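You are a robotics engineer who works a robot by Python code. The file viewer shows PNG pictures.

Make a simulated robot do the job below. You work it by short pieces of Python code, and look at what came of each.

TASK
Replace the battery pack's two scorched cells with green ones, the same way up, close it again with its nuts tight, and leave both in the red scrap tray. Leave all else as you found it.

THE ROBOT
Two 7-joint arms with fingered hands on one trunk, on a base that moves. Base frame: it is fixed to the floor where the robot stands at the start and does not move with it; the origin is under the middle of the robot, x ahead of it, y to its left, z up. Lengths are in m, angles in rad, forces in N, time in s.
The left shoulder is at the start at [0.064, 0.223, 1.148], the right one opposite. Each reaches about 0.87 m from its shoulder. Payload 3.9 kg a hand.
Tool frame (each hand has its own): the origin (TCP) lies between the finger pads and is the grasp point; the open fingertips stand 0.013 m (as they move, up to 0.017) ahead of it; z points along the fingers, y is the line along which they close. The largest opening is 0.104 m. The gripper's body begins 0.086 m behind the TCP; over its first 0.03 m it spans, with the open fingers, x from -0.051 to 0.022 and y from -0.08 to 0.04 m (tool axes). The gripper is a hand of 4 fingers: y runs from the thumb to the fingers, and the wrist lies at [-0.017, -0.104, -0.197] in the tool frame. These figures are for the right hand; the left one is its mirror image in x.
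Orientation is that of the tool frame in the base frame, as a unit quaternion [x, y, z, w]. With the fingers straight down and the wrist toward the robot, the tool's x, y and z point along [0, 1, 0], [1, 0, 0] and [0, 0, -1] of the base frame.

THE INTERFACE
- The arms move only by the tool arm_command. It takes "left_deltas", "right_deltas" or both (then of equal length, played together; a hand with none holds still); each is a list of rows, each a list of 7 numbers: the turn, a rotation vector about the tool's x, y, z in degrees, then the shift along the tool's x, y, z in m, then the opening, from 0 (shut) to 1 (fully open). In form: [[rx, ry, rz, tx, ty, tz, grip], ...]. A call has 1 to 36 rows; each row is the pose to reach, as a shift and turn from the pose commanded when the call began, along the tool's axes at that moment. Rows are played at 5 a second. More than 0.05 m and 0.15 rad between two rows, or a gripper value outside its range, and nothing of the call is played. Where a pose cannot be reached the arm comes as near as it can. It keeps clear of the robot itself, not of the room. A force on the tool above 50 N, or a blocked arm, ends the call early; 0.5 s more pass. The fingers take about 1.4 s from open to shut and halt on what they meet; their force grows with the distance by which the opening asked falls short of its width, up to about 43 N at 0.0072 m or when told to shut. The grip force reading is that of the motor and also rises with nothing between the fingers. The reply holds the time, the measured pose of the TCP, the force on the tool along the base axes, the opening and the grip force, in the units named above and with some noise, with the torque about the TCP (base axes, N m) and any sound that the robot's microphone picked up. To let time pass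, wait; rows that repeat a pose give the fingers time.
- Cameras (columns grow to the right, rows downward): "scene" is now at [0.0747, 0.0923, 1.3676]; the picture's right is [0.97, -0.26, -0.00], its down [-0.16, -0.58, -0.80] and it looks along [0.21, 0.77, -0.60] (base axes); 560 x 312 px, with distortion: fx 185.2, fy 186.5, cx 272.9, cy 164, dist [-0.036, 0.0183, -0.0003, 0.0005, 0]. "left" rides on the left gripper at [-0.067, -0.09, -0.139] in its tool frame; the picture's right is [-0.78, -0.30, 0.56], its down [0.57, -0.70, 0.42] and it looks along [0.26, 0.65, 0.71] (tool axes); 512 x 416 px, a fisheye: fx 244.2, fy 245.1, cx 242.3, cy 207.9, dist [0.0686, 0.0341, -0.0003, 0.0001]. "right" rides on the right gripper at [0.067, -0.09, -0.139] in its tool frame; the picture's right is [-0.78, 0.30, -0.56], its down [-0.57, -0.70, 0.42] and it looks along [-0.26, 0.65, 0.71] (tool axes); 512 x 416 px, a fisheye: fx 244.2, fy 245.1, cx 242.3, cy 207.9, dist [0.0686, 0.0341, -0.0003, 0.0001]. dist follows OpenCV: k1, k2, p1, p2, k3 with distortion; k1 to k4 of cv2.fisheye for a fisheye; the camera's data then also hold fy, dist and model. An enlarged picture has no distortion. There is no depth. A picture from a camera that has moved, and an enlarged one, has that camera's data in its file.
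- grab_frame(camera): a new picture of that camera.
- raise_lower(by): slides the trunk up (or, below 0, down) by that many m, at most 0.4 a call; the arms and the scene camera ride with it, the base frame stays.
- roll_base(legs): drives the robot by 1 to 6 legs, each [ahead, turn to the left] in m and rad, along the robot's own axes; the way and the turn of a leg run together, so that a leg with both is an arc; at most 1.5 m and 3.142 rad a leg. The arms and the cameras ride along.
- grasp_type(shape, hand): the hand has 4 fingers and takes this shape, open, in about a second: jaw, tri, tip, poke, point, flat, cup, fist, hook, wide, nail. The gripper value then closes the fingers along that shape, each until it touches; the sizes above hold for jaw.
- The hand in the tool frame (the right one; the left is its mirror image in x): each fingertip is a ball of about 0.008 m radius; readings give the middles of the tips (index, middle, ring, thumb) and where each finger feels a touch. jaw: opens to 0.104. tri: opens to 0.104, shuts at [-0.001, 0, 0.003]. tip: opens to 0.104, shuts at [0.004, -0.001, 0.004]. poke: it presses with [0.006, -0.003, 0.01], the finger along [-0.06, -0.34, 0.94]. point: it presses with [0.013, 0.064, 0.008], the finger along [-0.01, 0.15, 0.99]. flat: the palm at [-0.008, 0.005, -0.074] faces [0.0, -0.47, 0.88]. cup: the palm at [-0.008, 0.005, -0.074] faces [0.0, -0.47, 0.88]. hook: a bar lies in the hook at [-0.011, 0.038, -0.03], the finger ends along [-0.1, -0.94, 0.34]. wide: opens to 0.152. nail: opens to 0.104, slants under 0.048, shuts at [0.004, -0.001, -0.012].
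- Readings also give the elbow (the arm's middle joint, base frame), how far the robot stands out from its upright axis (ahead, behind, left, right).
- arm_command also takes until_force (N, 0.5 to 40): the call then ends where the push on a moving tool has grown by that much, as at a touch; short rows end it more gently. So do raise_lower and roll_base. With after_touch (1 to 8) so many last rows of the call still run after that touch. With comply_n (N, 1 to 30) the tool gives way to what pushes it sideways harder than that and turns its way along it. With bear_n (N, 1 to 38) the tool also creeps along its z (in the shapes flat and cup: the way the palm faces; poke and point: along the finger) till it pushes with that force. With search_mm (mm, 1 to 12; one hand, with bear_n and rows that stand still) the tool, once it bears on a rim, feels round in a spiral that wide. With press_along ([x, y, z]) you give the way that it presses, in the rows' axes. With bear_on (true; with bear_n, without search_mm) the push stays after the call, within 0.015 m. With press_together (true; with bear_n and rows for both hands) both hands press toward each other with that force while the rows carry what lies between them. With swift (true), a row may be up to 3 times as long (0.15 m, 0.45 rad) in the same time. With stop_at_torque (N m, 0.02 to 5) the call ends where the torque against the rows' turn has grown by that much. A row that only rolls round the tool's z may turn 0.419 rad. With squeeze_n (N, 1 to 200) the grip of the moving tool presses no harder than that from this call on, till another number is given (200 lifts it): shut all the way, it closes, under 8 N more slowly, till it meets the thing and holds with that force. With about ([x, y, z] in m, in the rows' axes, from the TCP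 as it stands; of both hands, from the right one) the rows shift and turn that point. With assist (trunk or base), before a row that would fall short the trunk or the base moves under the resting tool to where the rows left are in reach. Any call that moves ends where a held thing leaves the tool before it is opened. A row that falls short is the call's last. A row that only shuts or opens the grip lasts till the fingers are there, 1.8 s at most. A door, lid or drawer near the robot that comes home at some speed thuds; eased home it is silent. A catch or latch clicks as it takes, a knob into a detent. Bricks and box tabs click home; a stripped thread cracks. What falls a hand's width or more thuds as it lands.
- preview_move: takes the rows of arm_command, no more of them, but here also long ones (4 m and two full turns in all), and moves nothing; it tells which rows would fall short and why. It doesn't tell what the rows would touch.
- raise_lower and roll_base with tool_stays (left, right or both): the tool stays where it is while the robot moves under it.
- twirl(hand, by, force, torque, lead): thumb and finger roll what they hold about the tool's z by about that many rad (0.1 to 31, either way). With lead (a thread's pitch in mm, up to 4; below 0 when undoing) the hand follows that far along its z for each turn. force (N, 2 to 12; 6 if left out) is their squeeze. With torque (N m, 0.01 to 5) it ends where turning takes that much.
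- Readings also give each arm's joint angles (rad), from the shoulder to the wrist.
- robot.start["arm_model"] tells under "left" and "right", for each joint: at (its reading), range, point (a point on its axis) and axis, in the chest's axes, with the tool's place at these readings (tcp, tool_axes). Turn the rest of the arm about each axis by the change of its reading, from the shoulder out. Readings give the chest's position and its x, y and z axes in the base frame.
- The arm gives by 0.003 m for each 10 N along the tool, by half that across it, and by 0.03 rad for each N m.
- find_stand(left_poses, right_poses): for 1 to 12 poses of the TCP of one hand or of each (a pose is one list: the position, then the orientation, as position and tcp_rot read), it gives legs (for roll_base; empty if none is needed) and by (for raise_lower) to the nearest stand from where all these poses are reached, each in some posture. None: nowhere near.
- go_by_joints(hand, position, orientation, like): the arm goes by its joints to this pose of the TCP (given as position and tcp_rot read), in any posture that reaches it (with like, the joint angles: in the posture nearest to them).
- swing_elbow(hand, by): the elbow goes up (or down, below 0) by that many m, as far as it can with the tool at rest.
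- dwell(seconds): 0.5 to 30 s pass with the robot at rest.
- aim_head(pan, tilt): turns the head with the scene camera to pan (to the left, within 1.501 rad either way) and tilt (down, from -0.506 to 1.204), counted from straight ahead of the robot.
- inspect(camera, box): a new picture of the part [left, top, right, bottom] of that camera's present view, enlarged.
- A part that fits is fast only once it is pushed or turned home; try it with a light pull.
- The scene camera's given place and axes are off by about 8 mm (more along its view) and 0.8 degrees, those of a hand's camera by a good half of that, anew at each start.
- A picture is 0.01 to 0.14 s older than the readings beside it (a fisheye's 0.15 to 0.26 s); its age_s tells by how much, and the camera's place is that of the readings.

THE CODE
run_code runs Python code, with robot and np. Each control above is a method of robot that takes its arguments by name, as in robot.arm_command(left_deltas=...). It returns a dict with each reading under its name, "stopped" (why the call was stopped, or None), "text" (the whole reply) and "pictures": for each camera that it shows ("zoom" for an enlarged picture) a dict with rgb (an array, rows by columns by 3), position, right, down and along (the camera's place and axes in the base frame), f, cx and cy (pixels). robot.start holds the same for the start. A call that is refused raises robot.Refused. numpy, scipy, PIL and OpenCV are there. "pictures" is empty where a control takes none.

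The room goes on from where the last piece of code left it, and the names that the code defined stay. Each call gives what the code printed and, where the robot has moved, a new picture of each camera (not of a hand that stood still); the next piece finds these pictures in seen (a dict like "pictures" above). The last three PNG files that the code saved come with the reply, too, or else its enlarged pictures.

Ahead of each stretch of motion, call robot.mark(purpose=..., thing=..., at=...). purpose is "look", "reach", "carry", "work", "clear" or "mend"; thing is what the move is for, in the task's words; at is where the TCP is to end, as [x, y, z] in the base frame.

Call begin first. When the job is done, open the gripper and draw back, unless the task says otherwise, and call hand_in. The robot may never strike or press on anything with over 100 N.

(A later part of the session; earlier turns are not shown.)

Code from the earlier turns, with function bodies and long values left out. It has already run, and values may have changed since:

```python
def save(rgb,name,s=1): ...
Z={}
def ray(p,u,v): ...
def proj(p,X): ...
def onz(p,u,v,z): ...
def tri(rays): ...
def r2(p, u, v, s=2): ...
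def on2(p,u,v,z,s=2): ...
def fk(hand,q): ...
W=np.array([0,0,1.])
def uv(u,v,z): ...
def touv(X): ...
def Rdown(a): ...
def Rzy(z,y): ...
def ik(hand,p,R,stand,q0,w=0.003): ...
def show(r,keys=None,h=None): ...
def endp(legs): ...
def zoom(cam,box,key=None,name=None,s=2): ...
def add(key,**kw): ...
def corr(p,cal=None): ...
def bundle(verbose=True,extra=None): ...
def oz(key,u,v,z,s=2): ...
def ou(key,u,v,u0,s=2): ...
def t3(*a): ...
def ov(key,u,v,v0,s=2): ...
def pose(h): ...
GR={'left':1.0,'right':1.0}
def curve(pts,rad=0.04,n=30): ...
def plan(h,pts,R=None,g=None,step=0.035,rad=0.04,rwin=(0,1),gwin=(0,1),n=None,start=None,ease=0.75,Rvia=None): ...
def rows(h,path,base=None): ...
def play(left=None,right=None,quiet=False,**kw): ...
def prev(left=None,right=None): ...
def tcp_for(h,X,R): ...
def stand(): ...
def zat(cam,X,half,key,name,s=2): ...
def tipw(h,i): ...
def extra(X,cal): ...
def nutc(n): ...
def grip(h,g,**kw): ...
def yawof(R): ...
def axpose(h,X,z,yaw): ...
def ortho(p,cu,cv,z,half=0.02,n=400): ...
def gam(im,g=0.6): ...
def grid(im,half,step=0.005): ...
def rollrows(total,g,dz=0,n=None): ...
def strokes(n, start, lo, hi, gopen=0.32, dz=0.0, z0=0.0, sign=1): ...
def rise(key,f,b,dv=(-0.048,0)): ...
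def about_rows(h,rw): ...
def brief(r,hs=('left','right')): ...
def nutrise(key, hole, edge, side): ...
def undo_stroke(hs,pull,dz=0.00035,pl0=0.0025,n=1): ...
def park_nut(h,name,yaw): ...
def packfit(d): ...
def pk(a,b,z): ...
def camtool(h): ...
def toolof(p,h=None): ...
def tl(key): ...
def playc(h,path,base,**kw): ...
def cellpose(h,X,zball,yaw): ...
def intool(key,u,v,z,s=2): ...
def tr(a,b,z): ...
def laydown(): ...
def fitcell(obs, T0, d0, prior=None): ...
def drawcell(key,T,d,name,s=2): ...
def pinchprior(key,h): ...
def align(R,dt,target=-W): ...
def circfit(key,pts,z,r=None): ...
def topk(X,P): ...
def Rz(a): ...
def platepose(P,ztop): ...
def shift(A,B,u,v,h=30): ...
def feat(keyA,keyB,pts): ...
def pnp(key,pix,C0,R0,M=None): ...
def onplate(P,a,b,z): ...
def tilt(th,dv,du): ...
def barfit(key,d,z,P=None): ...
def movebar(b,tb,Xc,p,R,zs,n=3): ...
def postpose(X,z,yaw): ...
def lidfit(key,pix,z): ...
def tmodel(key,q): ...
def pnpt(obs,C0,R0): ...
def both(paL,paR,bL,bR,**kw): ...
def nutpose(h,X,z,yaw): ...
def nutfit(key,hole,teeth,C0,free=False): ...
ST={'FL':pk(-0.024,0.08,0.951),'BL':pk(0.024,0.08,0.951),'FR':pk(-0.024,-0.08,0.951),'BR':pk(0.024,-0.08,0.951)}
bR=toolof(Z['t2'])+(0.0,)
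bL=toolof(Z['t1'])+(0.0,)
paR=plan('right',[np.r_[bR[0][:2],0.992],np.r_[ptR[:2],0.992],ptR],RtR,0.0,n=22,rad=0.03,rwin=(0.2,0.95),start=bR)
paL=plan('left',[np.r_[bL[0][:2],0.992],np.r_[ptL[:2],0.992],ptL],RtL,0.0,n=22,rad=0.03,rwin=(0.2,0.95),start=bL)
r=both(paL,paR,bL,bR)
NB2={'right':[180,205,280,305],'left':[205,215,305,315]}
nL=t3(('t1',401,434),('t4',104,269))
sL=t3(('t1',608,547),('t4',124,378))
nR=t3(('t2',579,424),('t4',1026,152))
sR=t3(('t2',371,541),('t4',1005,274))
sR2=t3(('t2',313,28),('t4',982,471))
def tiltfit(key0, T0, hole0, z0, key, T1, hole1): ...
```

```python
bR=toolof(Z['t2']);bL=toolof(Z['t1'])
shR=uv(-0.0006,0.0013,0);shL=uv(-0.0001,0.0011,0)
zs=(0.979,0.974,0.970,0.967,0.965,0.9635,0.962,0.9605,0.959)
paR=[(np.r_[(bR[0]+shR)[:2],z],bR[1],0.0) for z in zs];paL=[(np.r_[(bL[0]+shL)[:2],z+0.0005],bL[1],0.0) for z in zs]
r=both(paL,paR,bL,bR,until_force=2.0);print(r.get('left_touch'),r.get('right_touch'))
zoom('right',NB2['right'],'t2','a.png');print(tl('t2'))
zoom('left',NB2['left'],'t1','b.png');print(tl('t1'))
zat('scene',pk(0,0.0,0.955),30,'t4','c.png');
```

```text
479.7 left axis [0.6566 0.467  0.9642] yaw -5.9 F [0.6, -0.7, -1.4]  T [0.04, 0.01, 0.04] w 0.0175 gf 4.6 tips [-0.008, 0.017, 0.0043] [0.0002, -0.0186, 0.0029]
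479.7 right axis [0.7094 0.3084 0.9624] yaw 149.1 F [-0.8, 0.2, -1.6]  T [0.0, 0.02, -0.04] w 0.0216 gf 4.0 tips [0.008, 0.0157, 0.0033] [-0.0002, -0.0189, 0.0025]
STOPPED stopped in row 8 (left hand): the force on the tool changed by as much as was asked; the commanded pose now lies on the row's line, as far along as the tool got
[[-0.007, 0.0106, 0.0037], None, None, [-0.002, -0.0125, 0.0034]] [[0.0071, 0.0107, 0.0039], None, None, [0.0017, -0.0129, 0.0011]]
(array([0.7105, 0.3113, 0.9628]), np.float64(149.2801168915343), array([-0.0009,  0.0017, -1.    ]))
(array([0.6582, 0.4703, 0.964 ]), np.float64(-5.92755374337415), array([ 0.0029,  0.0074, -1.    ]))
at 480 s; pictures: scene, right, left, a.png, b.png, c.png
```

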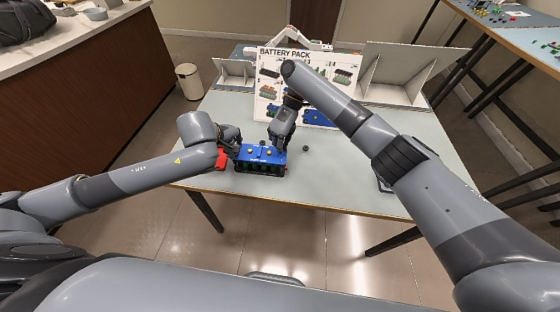

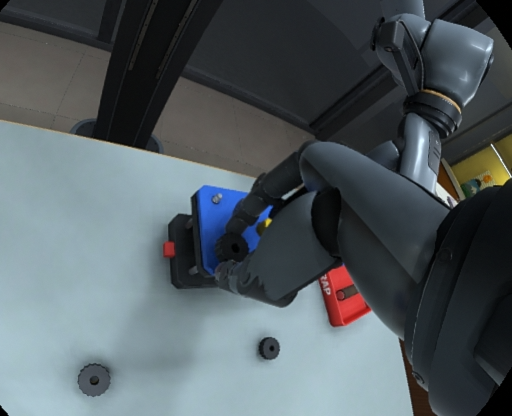

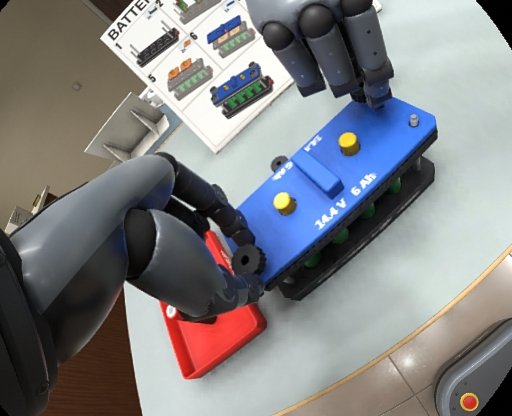

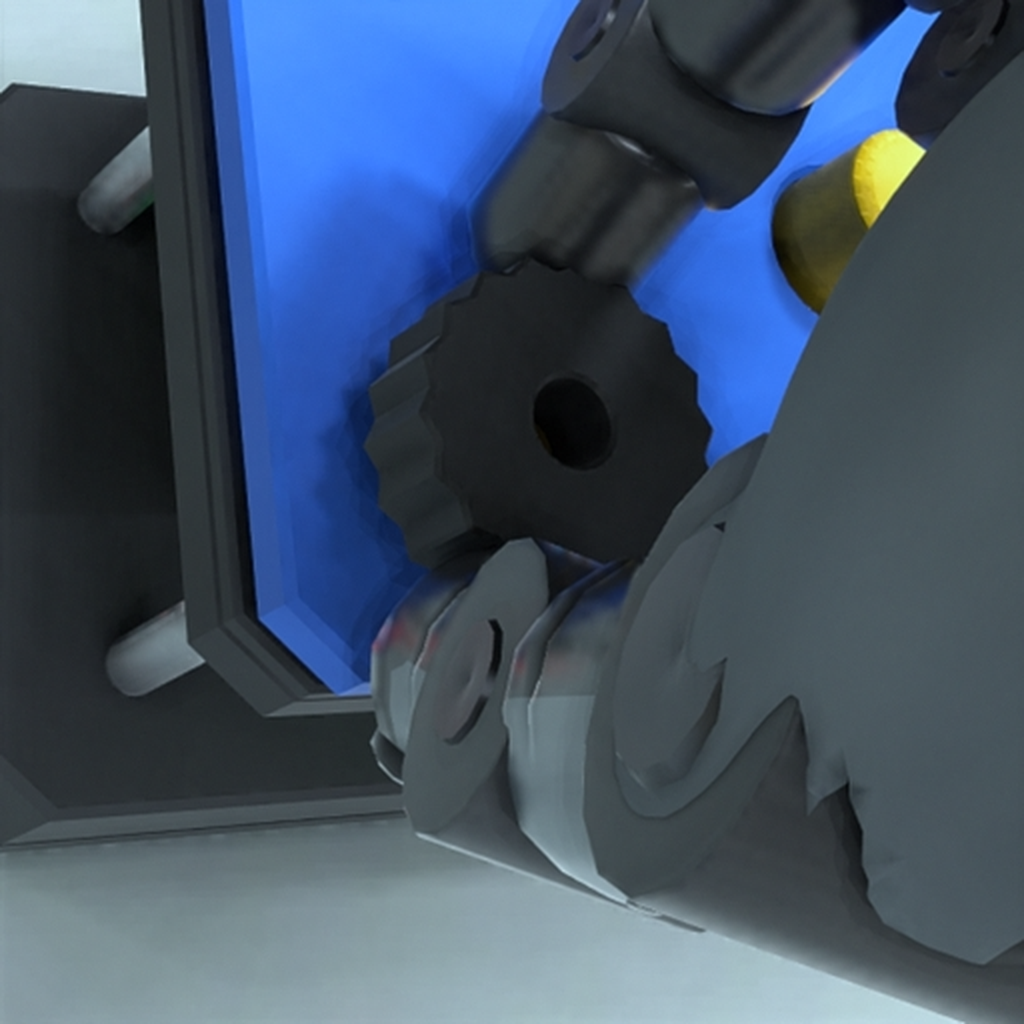

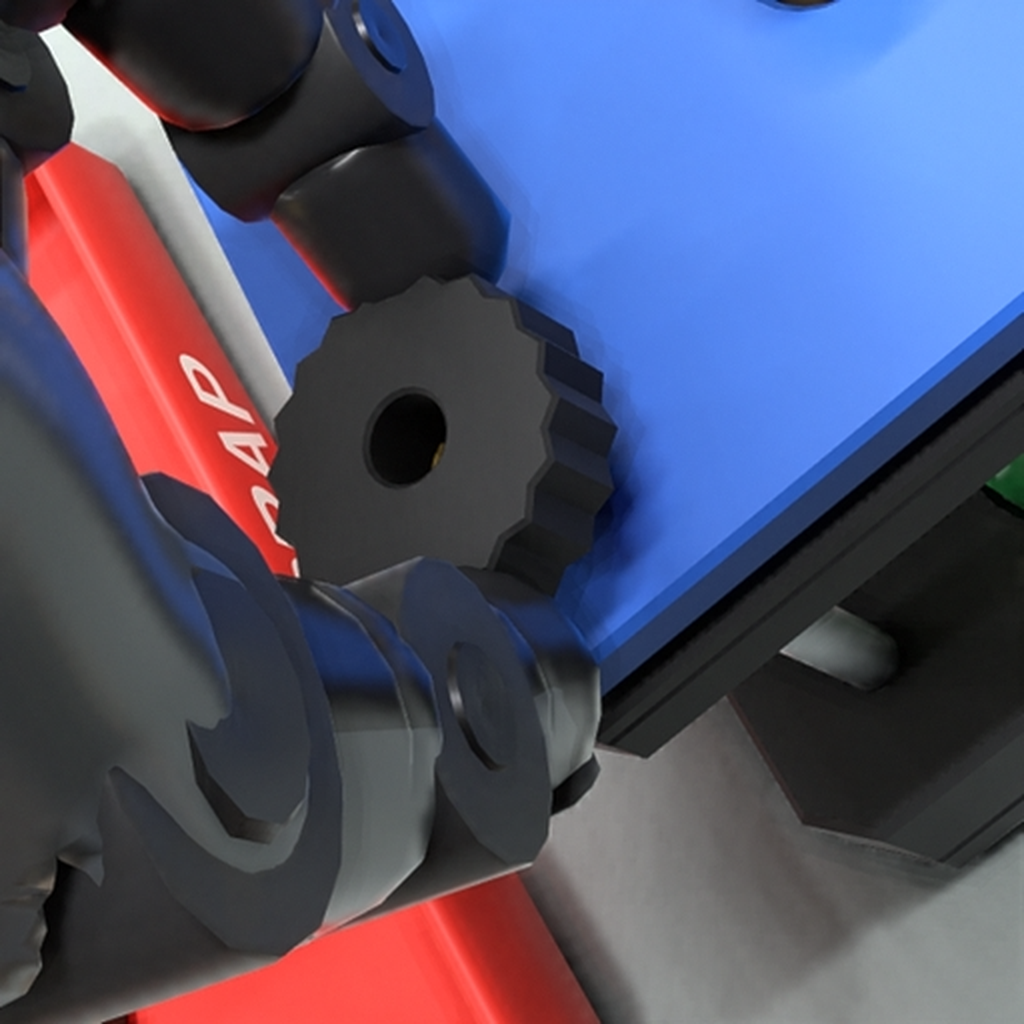

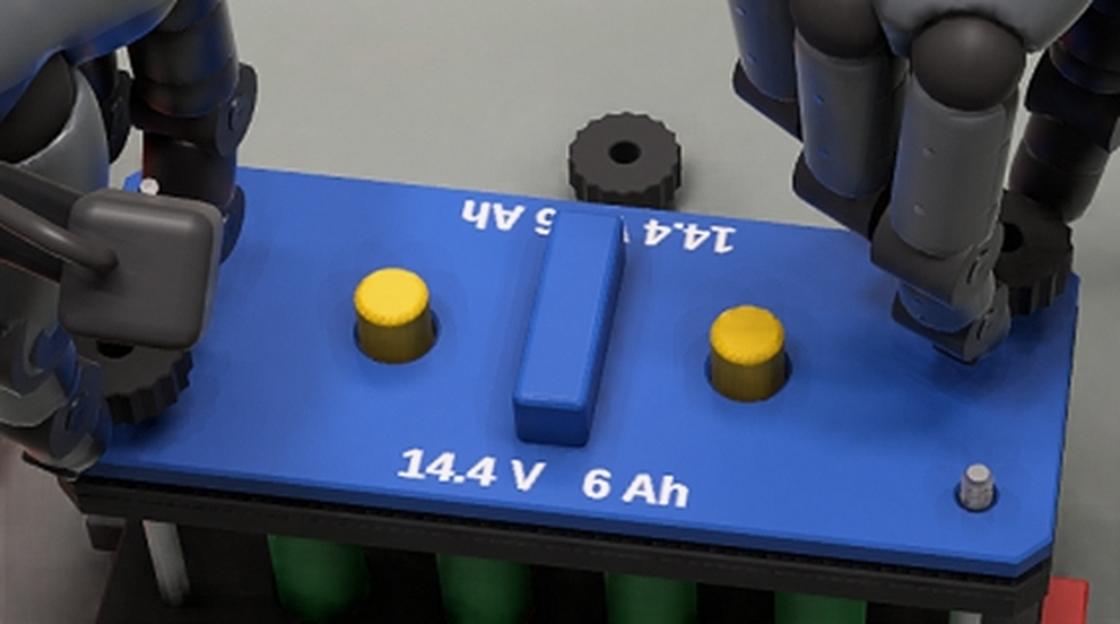

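```python
def nutz(key,q,name):
    # height of the nut's top, from where the ray through its bore passes the stud's axis
    o,d=r2(corr(Z[key]),*q);S_=ST[name];t=((S_[:2]-o[:2])@d[:2])/(d[:2]@d[:2]);X=o+d*t;return round(X[2],4),round(np.linalg.norm(X[:2]-S_[:2])*1000,2)
print(nutz('t2',(574,422),'BR'),nutz('t4',(1010,240),'BR'),nutz('t1',(406,437),'FL'),nutz('t4',(115,345),'FL'))
robot.mark(purpose='work',thing='nuts',at=list(pose('right')[0]-W*0.005))
rw=[[0,0,0,0,0,0,0]]*2+[[0,0,143*i/6,0,0,0,0] for i in range(1,7)]+[[0,0,143,0,0,0,0]]
r=robot.arm_command(left_deltas=about_rows('left',rw),right_deltas=about_rows('right',rw),bear_n=2,squeeze_n=4);brief(r);print(r.get('left_touch'),r.get('right_touch'))
zoom('right',NB2['right'],'t2','a.png');print(tl('t2'))
zoom('left',NB2['left'],'t1','b.png');print(tl('t1'))
zat('scene',pk(0,0.0,0.955),30,'t4','c.png');
```

```text
(np.float64(0.9614), np.float64(0.06)) (np.float64(0.9612), np.float64(0.79)) (np.float64(0.9629), np.float64(0.54)) (np.float64(0.9612), np.float64(0.32))
482.0 left axis [0.6574 0.467  0.9605] yaw -148.9 F [2.0, 0.1, 2.5]  T [0.02, -0.02, 0.07] w 0.0177 gf 3.6 tips [-0.0074, 0.0165, 0.0042] [-0.0001, -0.0196, 0.0029]
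482.0 right axis [0.7105 0.309  0.961 ] yaw 6.4 F [1.6, 1.1, 2.6]  T [0.02, -0.02, 0.03] w 0.0218 gf 4.1 tips [0.0078, 0.0167, 0.0043] [-0.0002, -0.0195, 0.0035]
[[-0.007, 0.0101, 0.0037], None, None, [-0.001, -0.0139, 0.0033]] [[0.007, 0.0108, 0.004], None, None, [0.0021, -0.0116, 0.0036]]
(array([0.7111, 0.3051, 0.9614]), np.float64(6.3023765887552585), array([-0.0036, -0.0003, -1.    ]))
(array([0.6578, 0.4636, 0.9628]), np.float64(-148.84257250284722), array([ 0.002 ,  0.0032, -1.    ]))
at 482 s; pictures: scene, right, left, a.png, b.png, c.png
```

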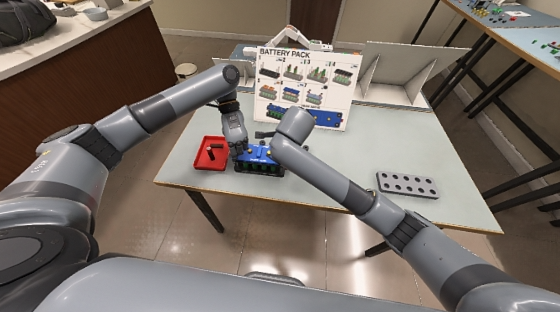

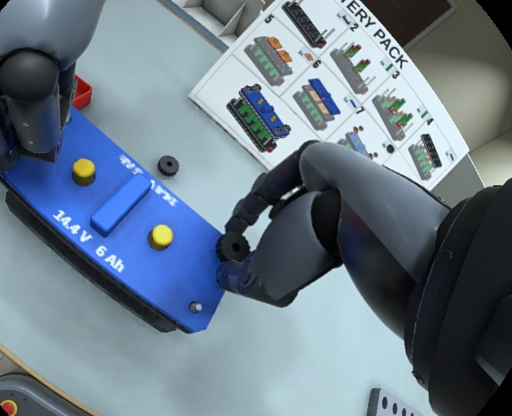

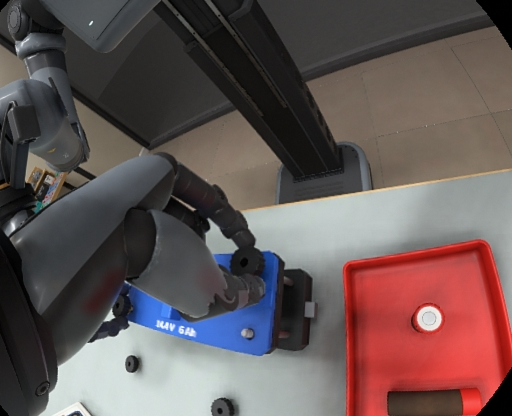

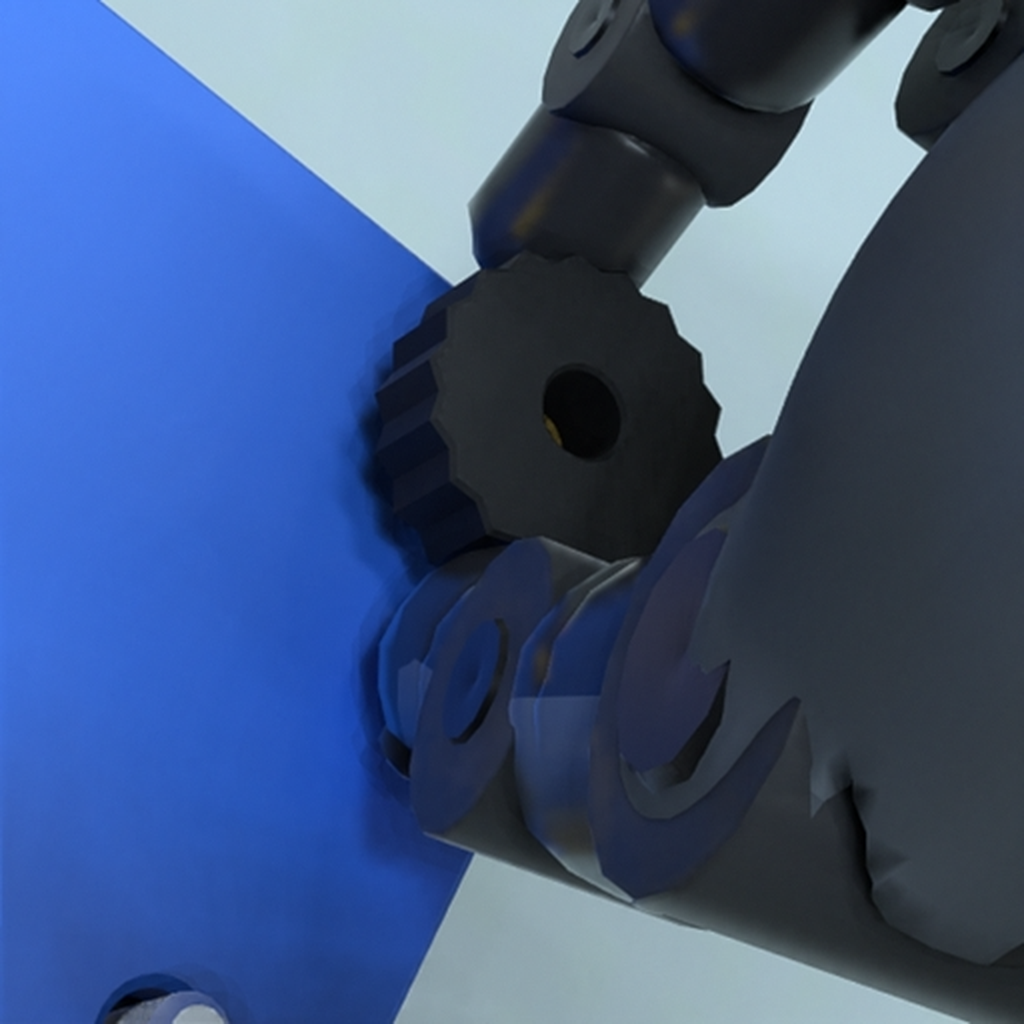

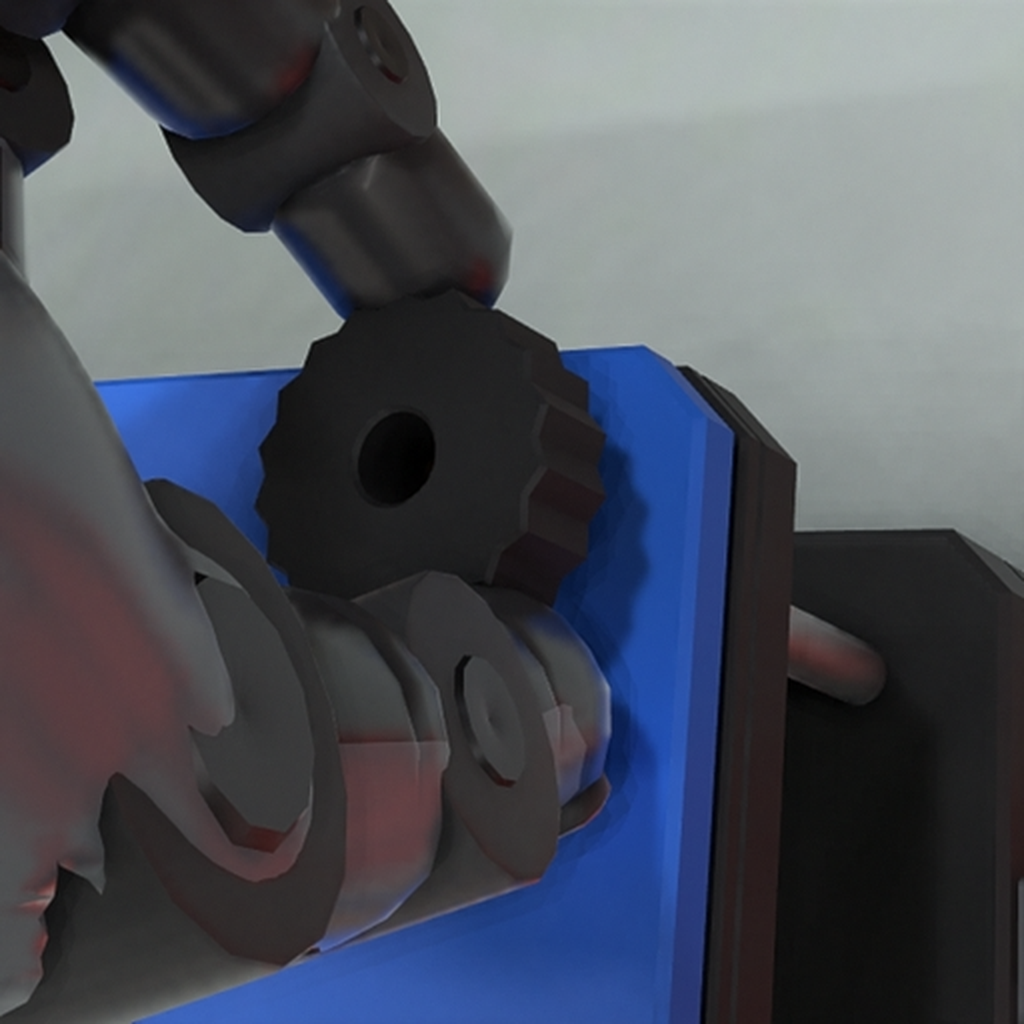

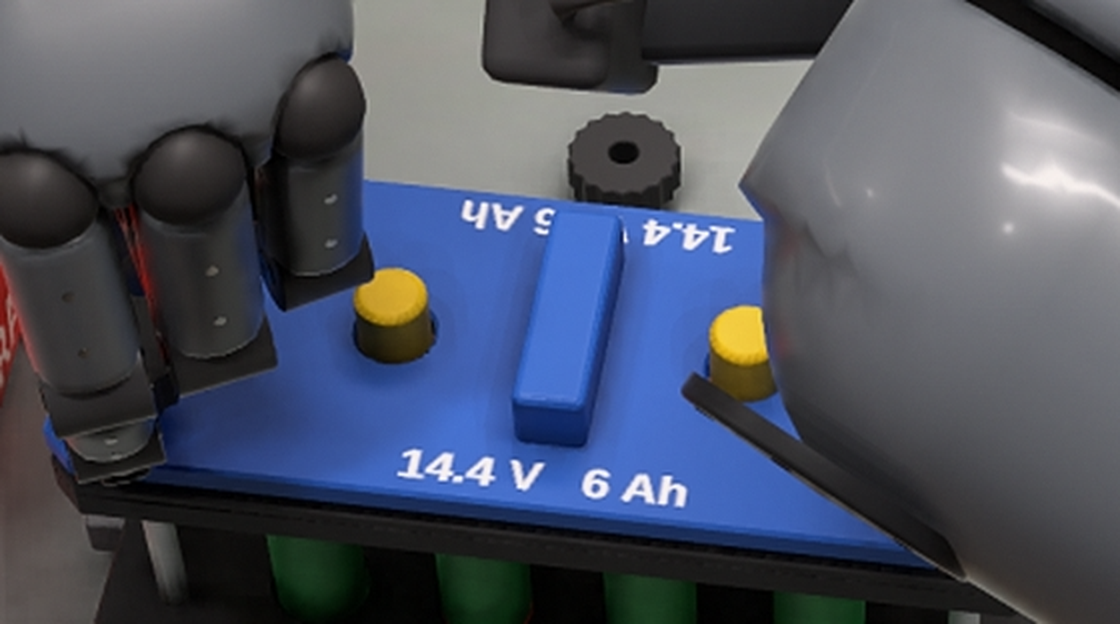

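```python
def back(hs,up=0.0,gopen=0.32,ang=143,sh=None,**kw):
    a={}
    for h in hs:
        s=np.zeros(3) if sh is None or h not in sh else sh[h]
        m=int(np.ceil(ang/23.95))
        rw=[[0,0,0,0,0,0,gopen]]+[[0,0,-ang*i/m]+list((s+[0,0,-up])*i/m)+[gopen] for i in range(1,m+1)]
        a[h+'_deltas']=about_rows(h,rw);GR[h]=gopen
    r=robot.arm_command(**a,**kw);brief(r,hs);return r
r=back(['left','right'],up=0.0008)
zoom('right',NB2['right'],'t2','a.png');print(tl('t2'))
zoom('left',NB2['left'],'t1','b.png');print(tl('t1'))
zat('scene',pk(0,0.0,0.955),30,'t4','c.png');
```

```text
485.5 left axis [0.6568 0.4682 0.9622] yaw -5.9 F [0.6, -0.5, 0.1]  T [0.0, 0.02, 0.0] w 0.0319 gf 0.1 tips [-0.0093, 0.0231, 0.0035] [0.0002, -0.0259, 0.0028]
485.5 right axis [0.7102 0.31   0.9588] yaw 149.2 F [-0.5, 0.1, 0.2]  T [-0.01, -0.02, -0.01] w 0.034 gf 0.0 tips [0.0087, 0.0243, 0.0037] [0.0001, -0.0249, 0.0032]
(array([0.7106, 0.314 , 0.9602]), np.float64(149.2015670626134), array([ 0.0005,  0.0007, -1.    ]))
(array([0.659 , 0.4702, 0.9629]), np.float64(-5.785823942654099), array([ 0.006 ,  0.0002, -1.    ]))
at 485 s; pictures: scene, right, left, a.png, b.png, c.png
```

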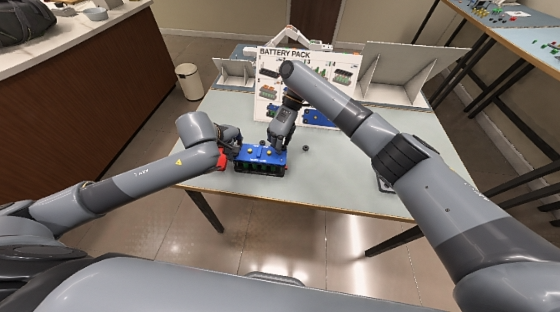

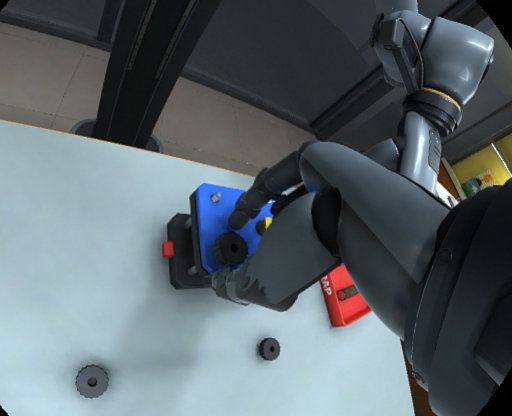

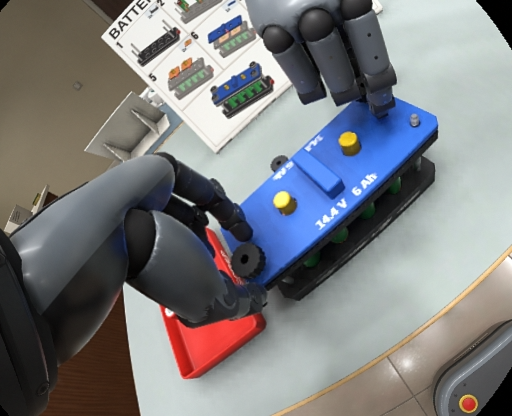

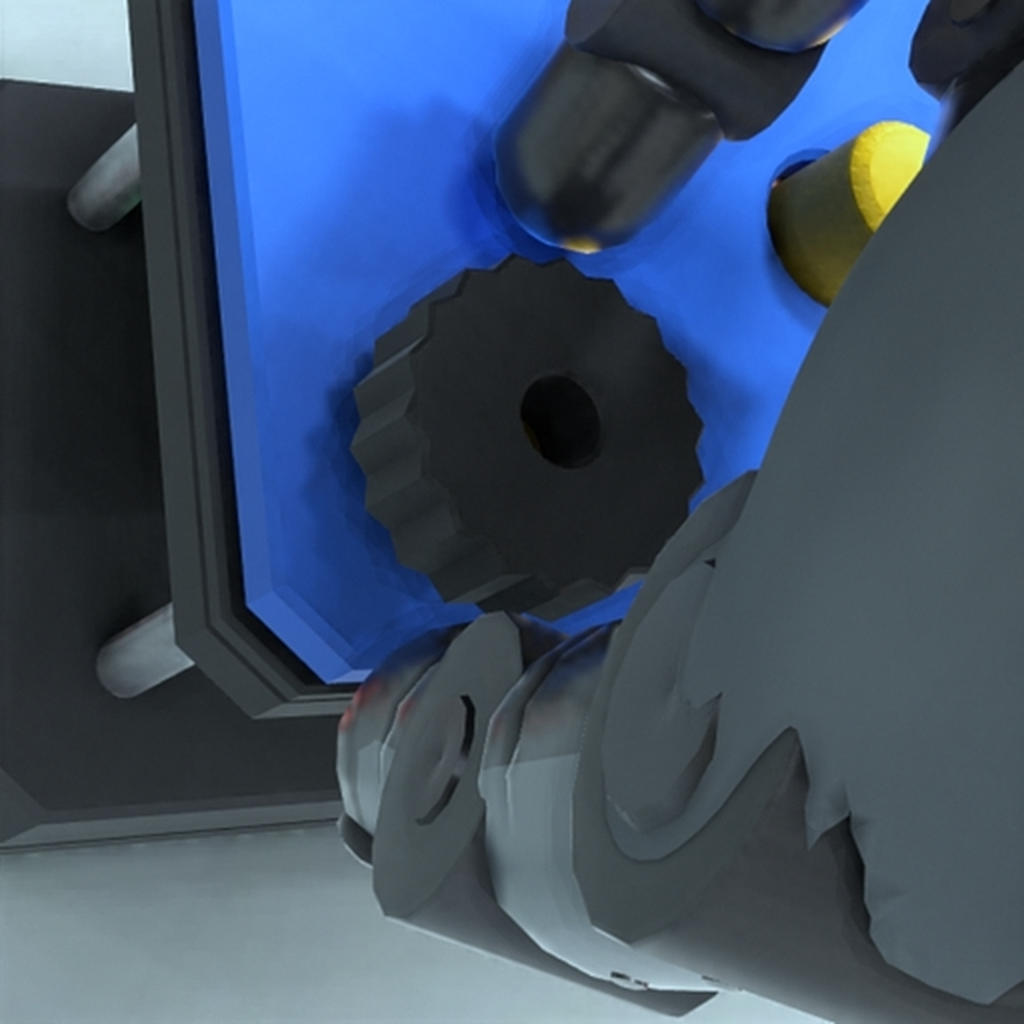

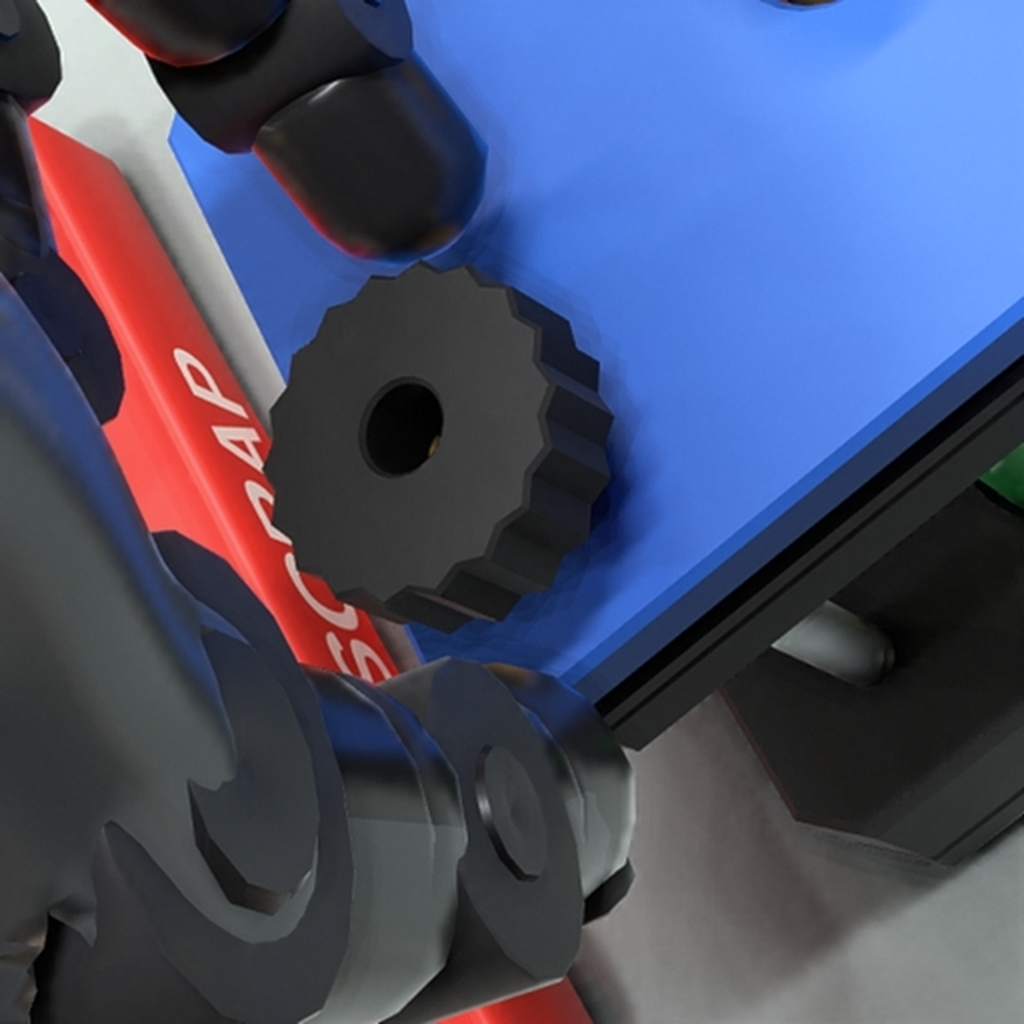

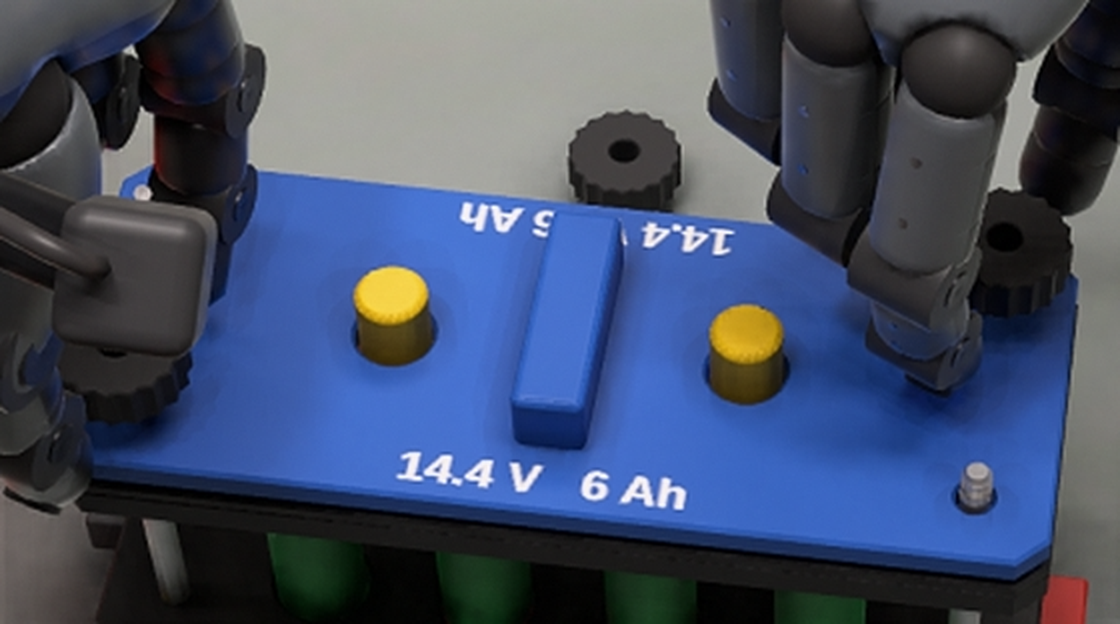

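```python
def nutrep(key,hole,teeth,name):
    x,e=nutfit(key,hole,teeth,[0.0035*(1 if Z[key]['cam']=='right' else -1),0,0],free=True)
    p,R=toolof(Z[key]);n=R@np.array([x[3],x[4],1.0]);print(name,'tilt deg',np.degrees(touv(n)[:2]),'rms',round(e,3),'z',nutz(key,hole,name),'tool z',p[2])
nutrep('t2',(562,420),[(513,255),(564,259),(612,279),(655,319),(686,370),(701,427),(703,484),(467,268),(432,301),(413,349),(409,409),(420,470),(452,527)],'BR')
nutrep('t1',(401,427),[(421,262),(373,279),(328,310),(295,354),(270,410),(264,468),(272,521),(468,265),(510,288),(538,330),(550,383),(546,443),(526,503),(497,555)],'FL')
print(nutz('t4',(1005,236),'BR'), oz('t4',977,471,0.951),touv(ST['FR']))
print(intool('t2',562,420,0.9615),intool('t1',401,427,0.9622))
```

```text
BR tilt deg [-0.8269 -0.823 ] rms 0.09 z (np.float64(0.9607), np.float64(0.67)) tool z 0.9601515107241464
FL tilt deg [-0.4704 -1.6351] rms 0.128 z (np.float64(0.9637), np.float64(0.41)) tool z 0.9628886102138683
(np.float64(0.9617), np.float64(0.02)) [0.6618 0.3071 0.951 ] [0.6619 0.307  0.951 ]
[ 0.005  -0.0031 -0.0014] [-0.0031 -0.0001  0.0007]
at 485 s; pictures: none, as the robot has not moved
```

```python
def run(hs,n,push=0.0,dz=0.00037,sh=None,squeeze=4,pull=0.0,ang=143,**kw):
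    # begins and ends open at the start of a clockwise stroke
    a={}
    for h in hs:
        s=np.zeros(3) if sh is None or h not in sh else pose(h)[1].T@sh[h]
        rw=[];z=0.0;m=int(np.ceil(ang/23.95))
        row=lambda an,z,g:[0,0,an]+list(s+[0,0,z])+[g]
        if sh: rw.append(row(0,0,0.32))
        for k in range(n):
            rw.append(row(0,z,0))
            for i in range(1,m+1): rw.append(row(ang*i/m,z+dz*i/m+push*min(1,i/2),0))
            z+=dz
            if pull and k==n-1:
                rw+=[row(ang,z-pull,0)]*3;break
            rw.append(row(ang,z+push,0.32))
            for i in range(1,m+1): rw.append(row(ang*(1-i/m),z+push*(1-min(1,i/2)),0.32))
        a[h+'_deltas']=about_rows(h,rw);GR[h]=rw[-1][6];TT[h]+=n*ang/360
    r=robot.arm_command(**a,squeeze_n=squeeze,**kw);brief(r,hs);print(TT);return r
TT={'left':143/360,'right':143/360}
def look():
    zoom('right',NB2['right'],'t2','a.png');print(tl('t2'))
    zoom('left',NB2['left'],'t1','b.png');print(tl('t1'))
    zat('scene',pk(0,0.0,0.955),30,'t4','c.png')
r=run(['left','right'],2,push=0.0007,sh={'right':uv(0,-0.0014,0.0008),'left':uv(0.0003,-0.0004,0)},pull=0.0012)
look()
```

```text
493.8 left axis [0.6571 0.4685 0.9616] yaw -148.8 F [0.5, 1.9, -1.1] [0.16, 0.45, -0.19] T [-0.02, 0.0, 0.02] w 0.02 gf 4.6 tips [-0.0076, 0.0153, 0.0043] [0.0002, -0.0189, 0.0025]
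493.8 right axis [0.7106 0.3091 0.9617] yaw 6.0 F [0.0, 3.4, -0.8] [0.63, 3.31, -0.1] T [0.05, -0.01, 0.01] w 0.017 gf 3.8 tips [0.0079, 0.0155, 0.0041] [-0.0004, -0.0188, 0.003]
{'left': 1.1916666666666667, 'right': 1.1916666666666667}
(array([0.711 , 0.3048, 0.9602]), np.float64(5.921447480492399), array([-0.002 ,  0.0008, -1.    ]))
(array([0.6571, 0.4639, 0.9624]), np.float64(-148.76885010581597), array([ 0.003 ,  0.0058, -1.    ]))
at 494 s; pictures: scene, right, left, a.png, b.png, c.png
```

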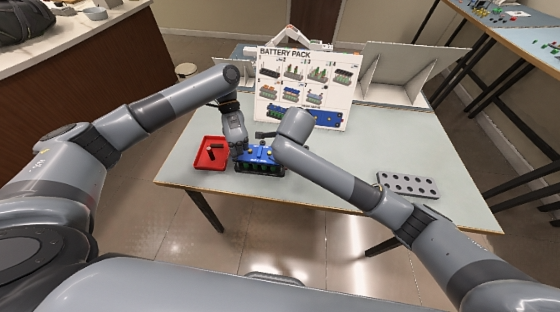

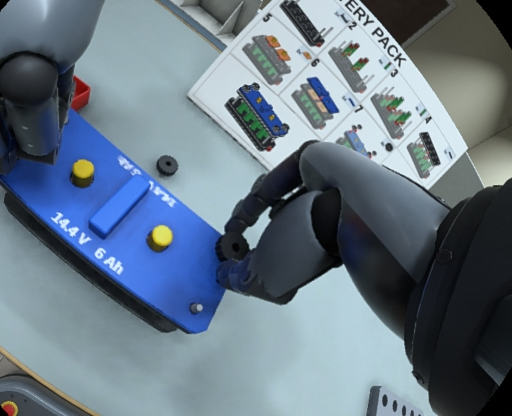

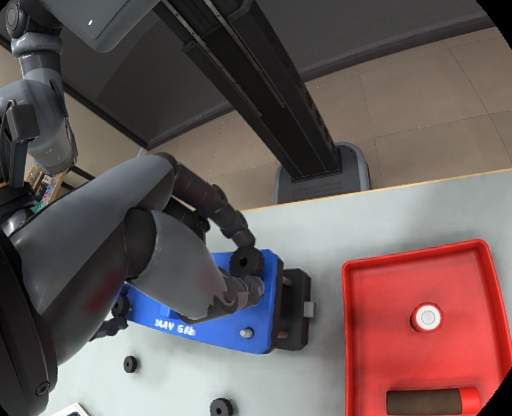

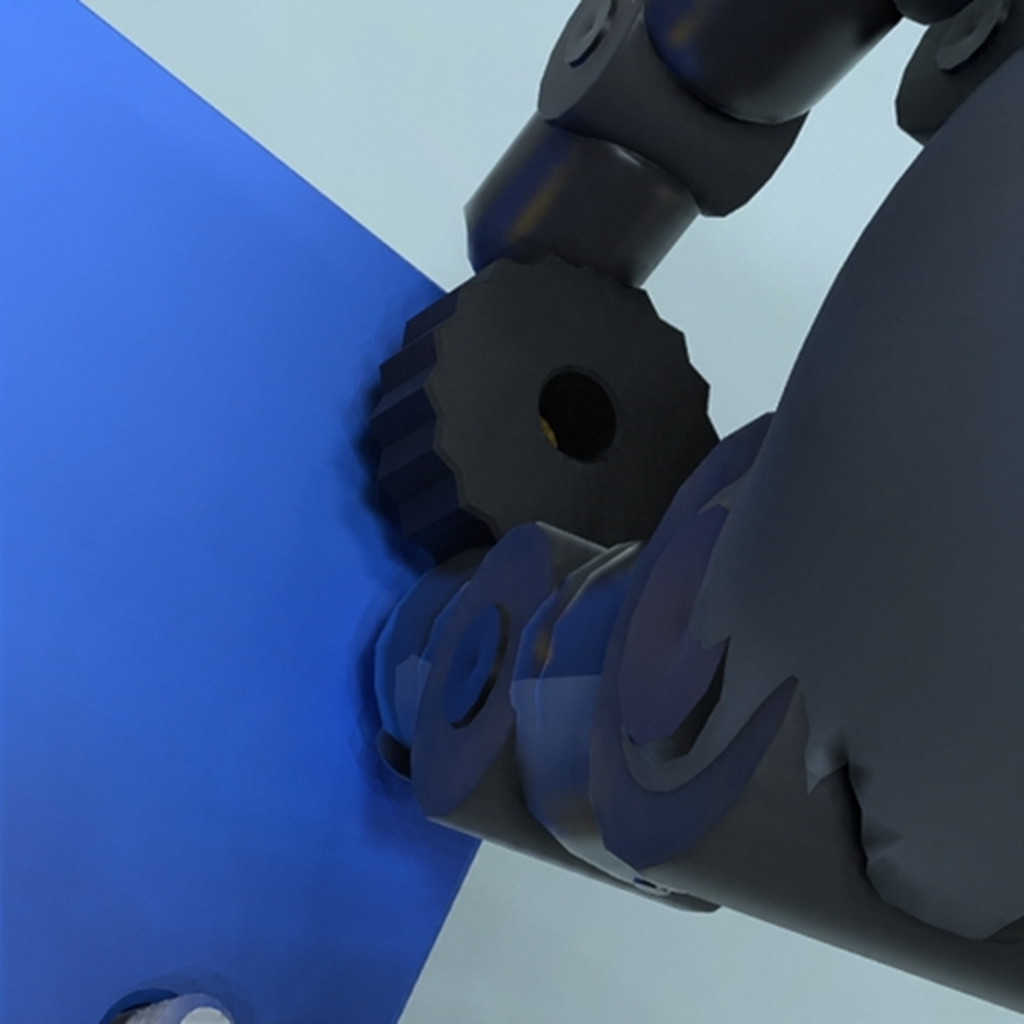

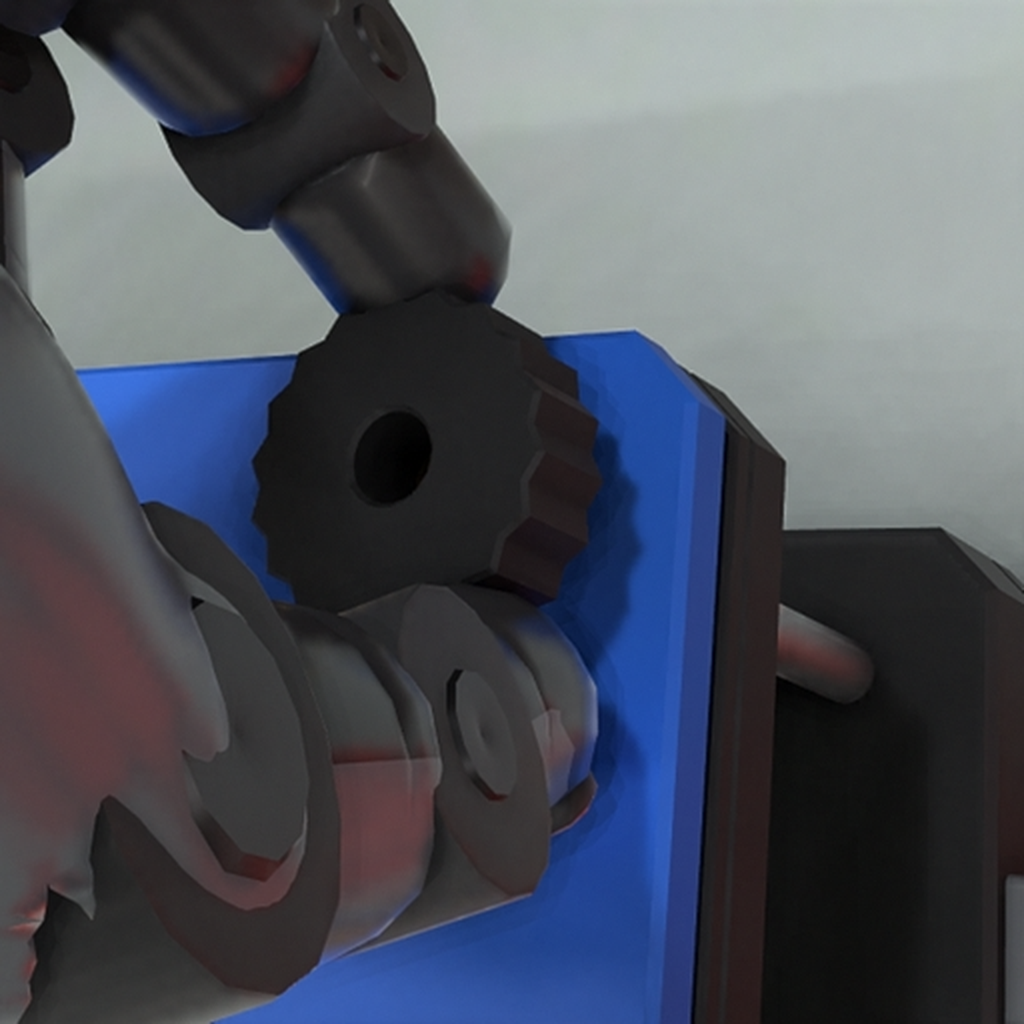

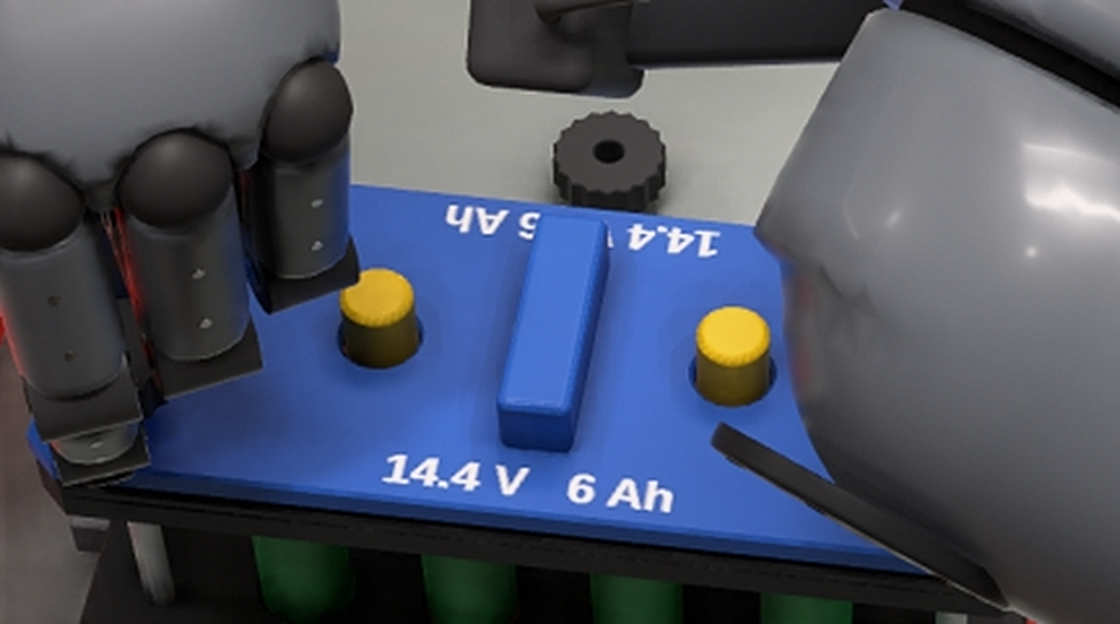

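```python
sR=pose('right')[1].T@uv(0,0.0007,0)
r=robot.arm_command(left_deltas=[[0,0,0,0,0,-0.0015,0]]*4,right_deltas=[[0,0,0,sR[0],sR[1],-0.0015,0]]*4);brief(r)
A1,A2=np.asarray(Z['t1']['rgb']).copy(),np.asarray(Z['t2']['rgb']).copy()
look()
print('L nut',shift(A1,np.asarray(Z['t1']['rgb']),391,455,50),'lid',shift(A1,np.asarray(Z['t1']['rgb']),690,380,50))
print('R nut',shift(A2,np.asarray(Z['t2']['rgb']),578,414,50))
```

```text
494.8 left axis [0.6554 0.4673 0.9643] yaw -148.8 F [-0.2, 0.8, -2.2] [0.02, 0.72, -2.56] T [-0.01, 0.0, 0.03] w 0.0201 gf 3.8 tips [-0.0076, 0.0153, 0.0043] [0.0002, -0.0189, 0.0025]
494.8 right axis [0.7108 0.3094 0.9622] yaw 6.1 F [1.0, 1.2, -2.0] [0.25, 1.12, -1.59] T [-0.04, 0.0, 0.01] w 0.017 gf 4.2 tips [0.0079, 0.0155, 0.0041] [-0.0004, -0.0188, 0.003]
(array([0.7111, 0.3051, 0.9606]), np.float64(6.0529947497226875), array([-0.0025, -0.001 , -1.    ]))
(array([0.6571, 0.4624, 0.9645]), np.float64(-148.83894282887275), array([ 0.0035,  0.0058, -1.    ]))
L nut (array([17.5, 12. ]), 0.99) lid (array([14. , 11.5]), 1.0)
R nut (array([0. , 7.5]), 0.99)
at 495 s; pictures: scene, a.png, b.png, c.png
```

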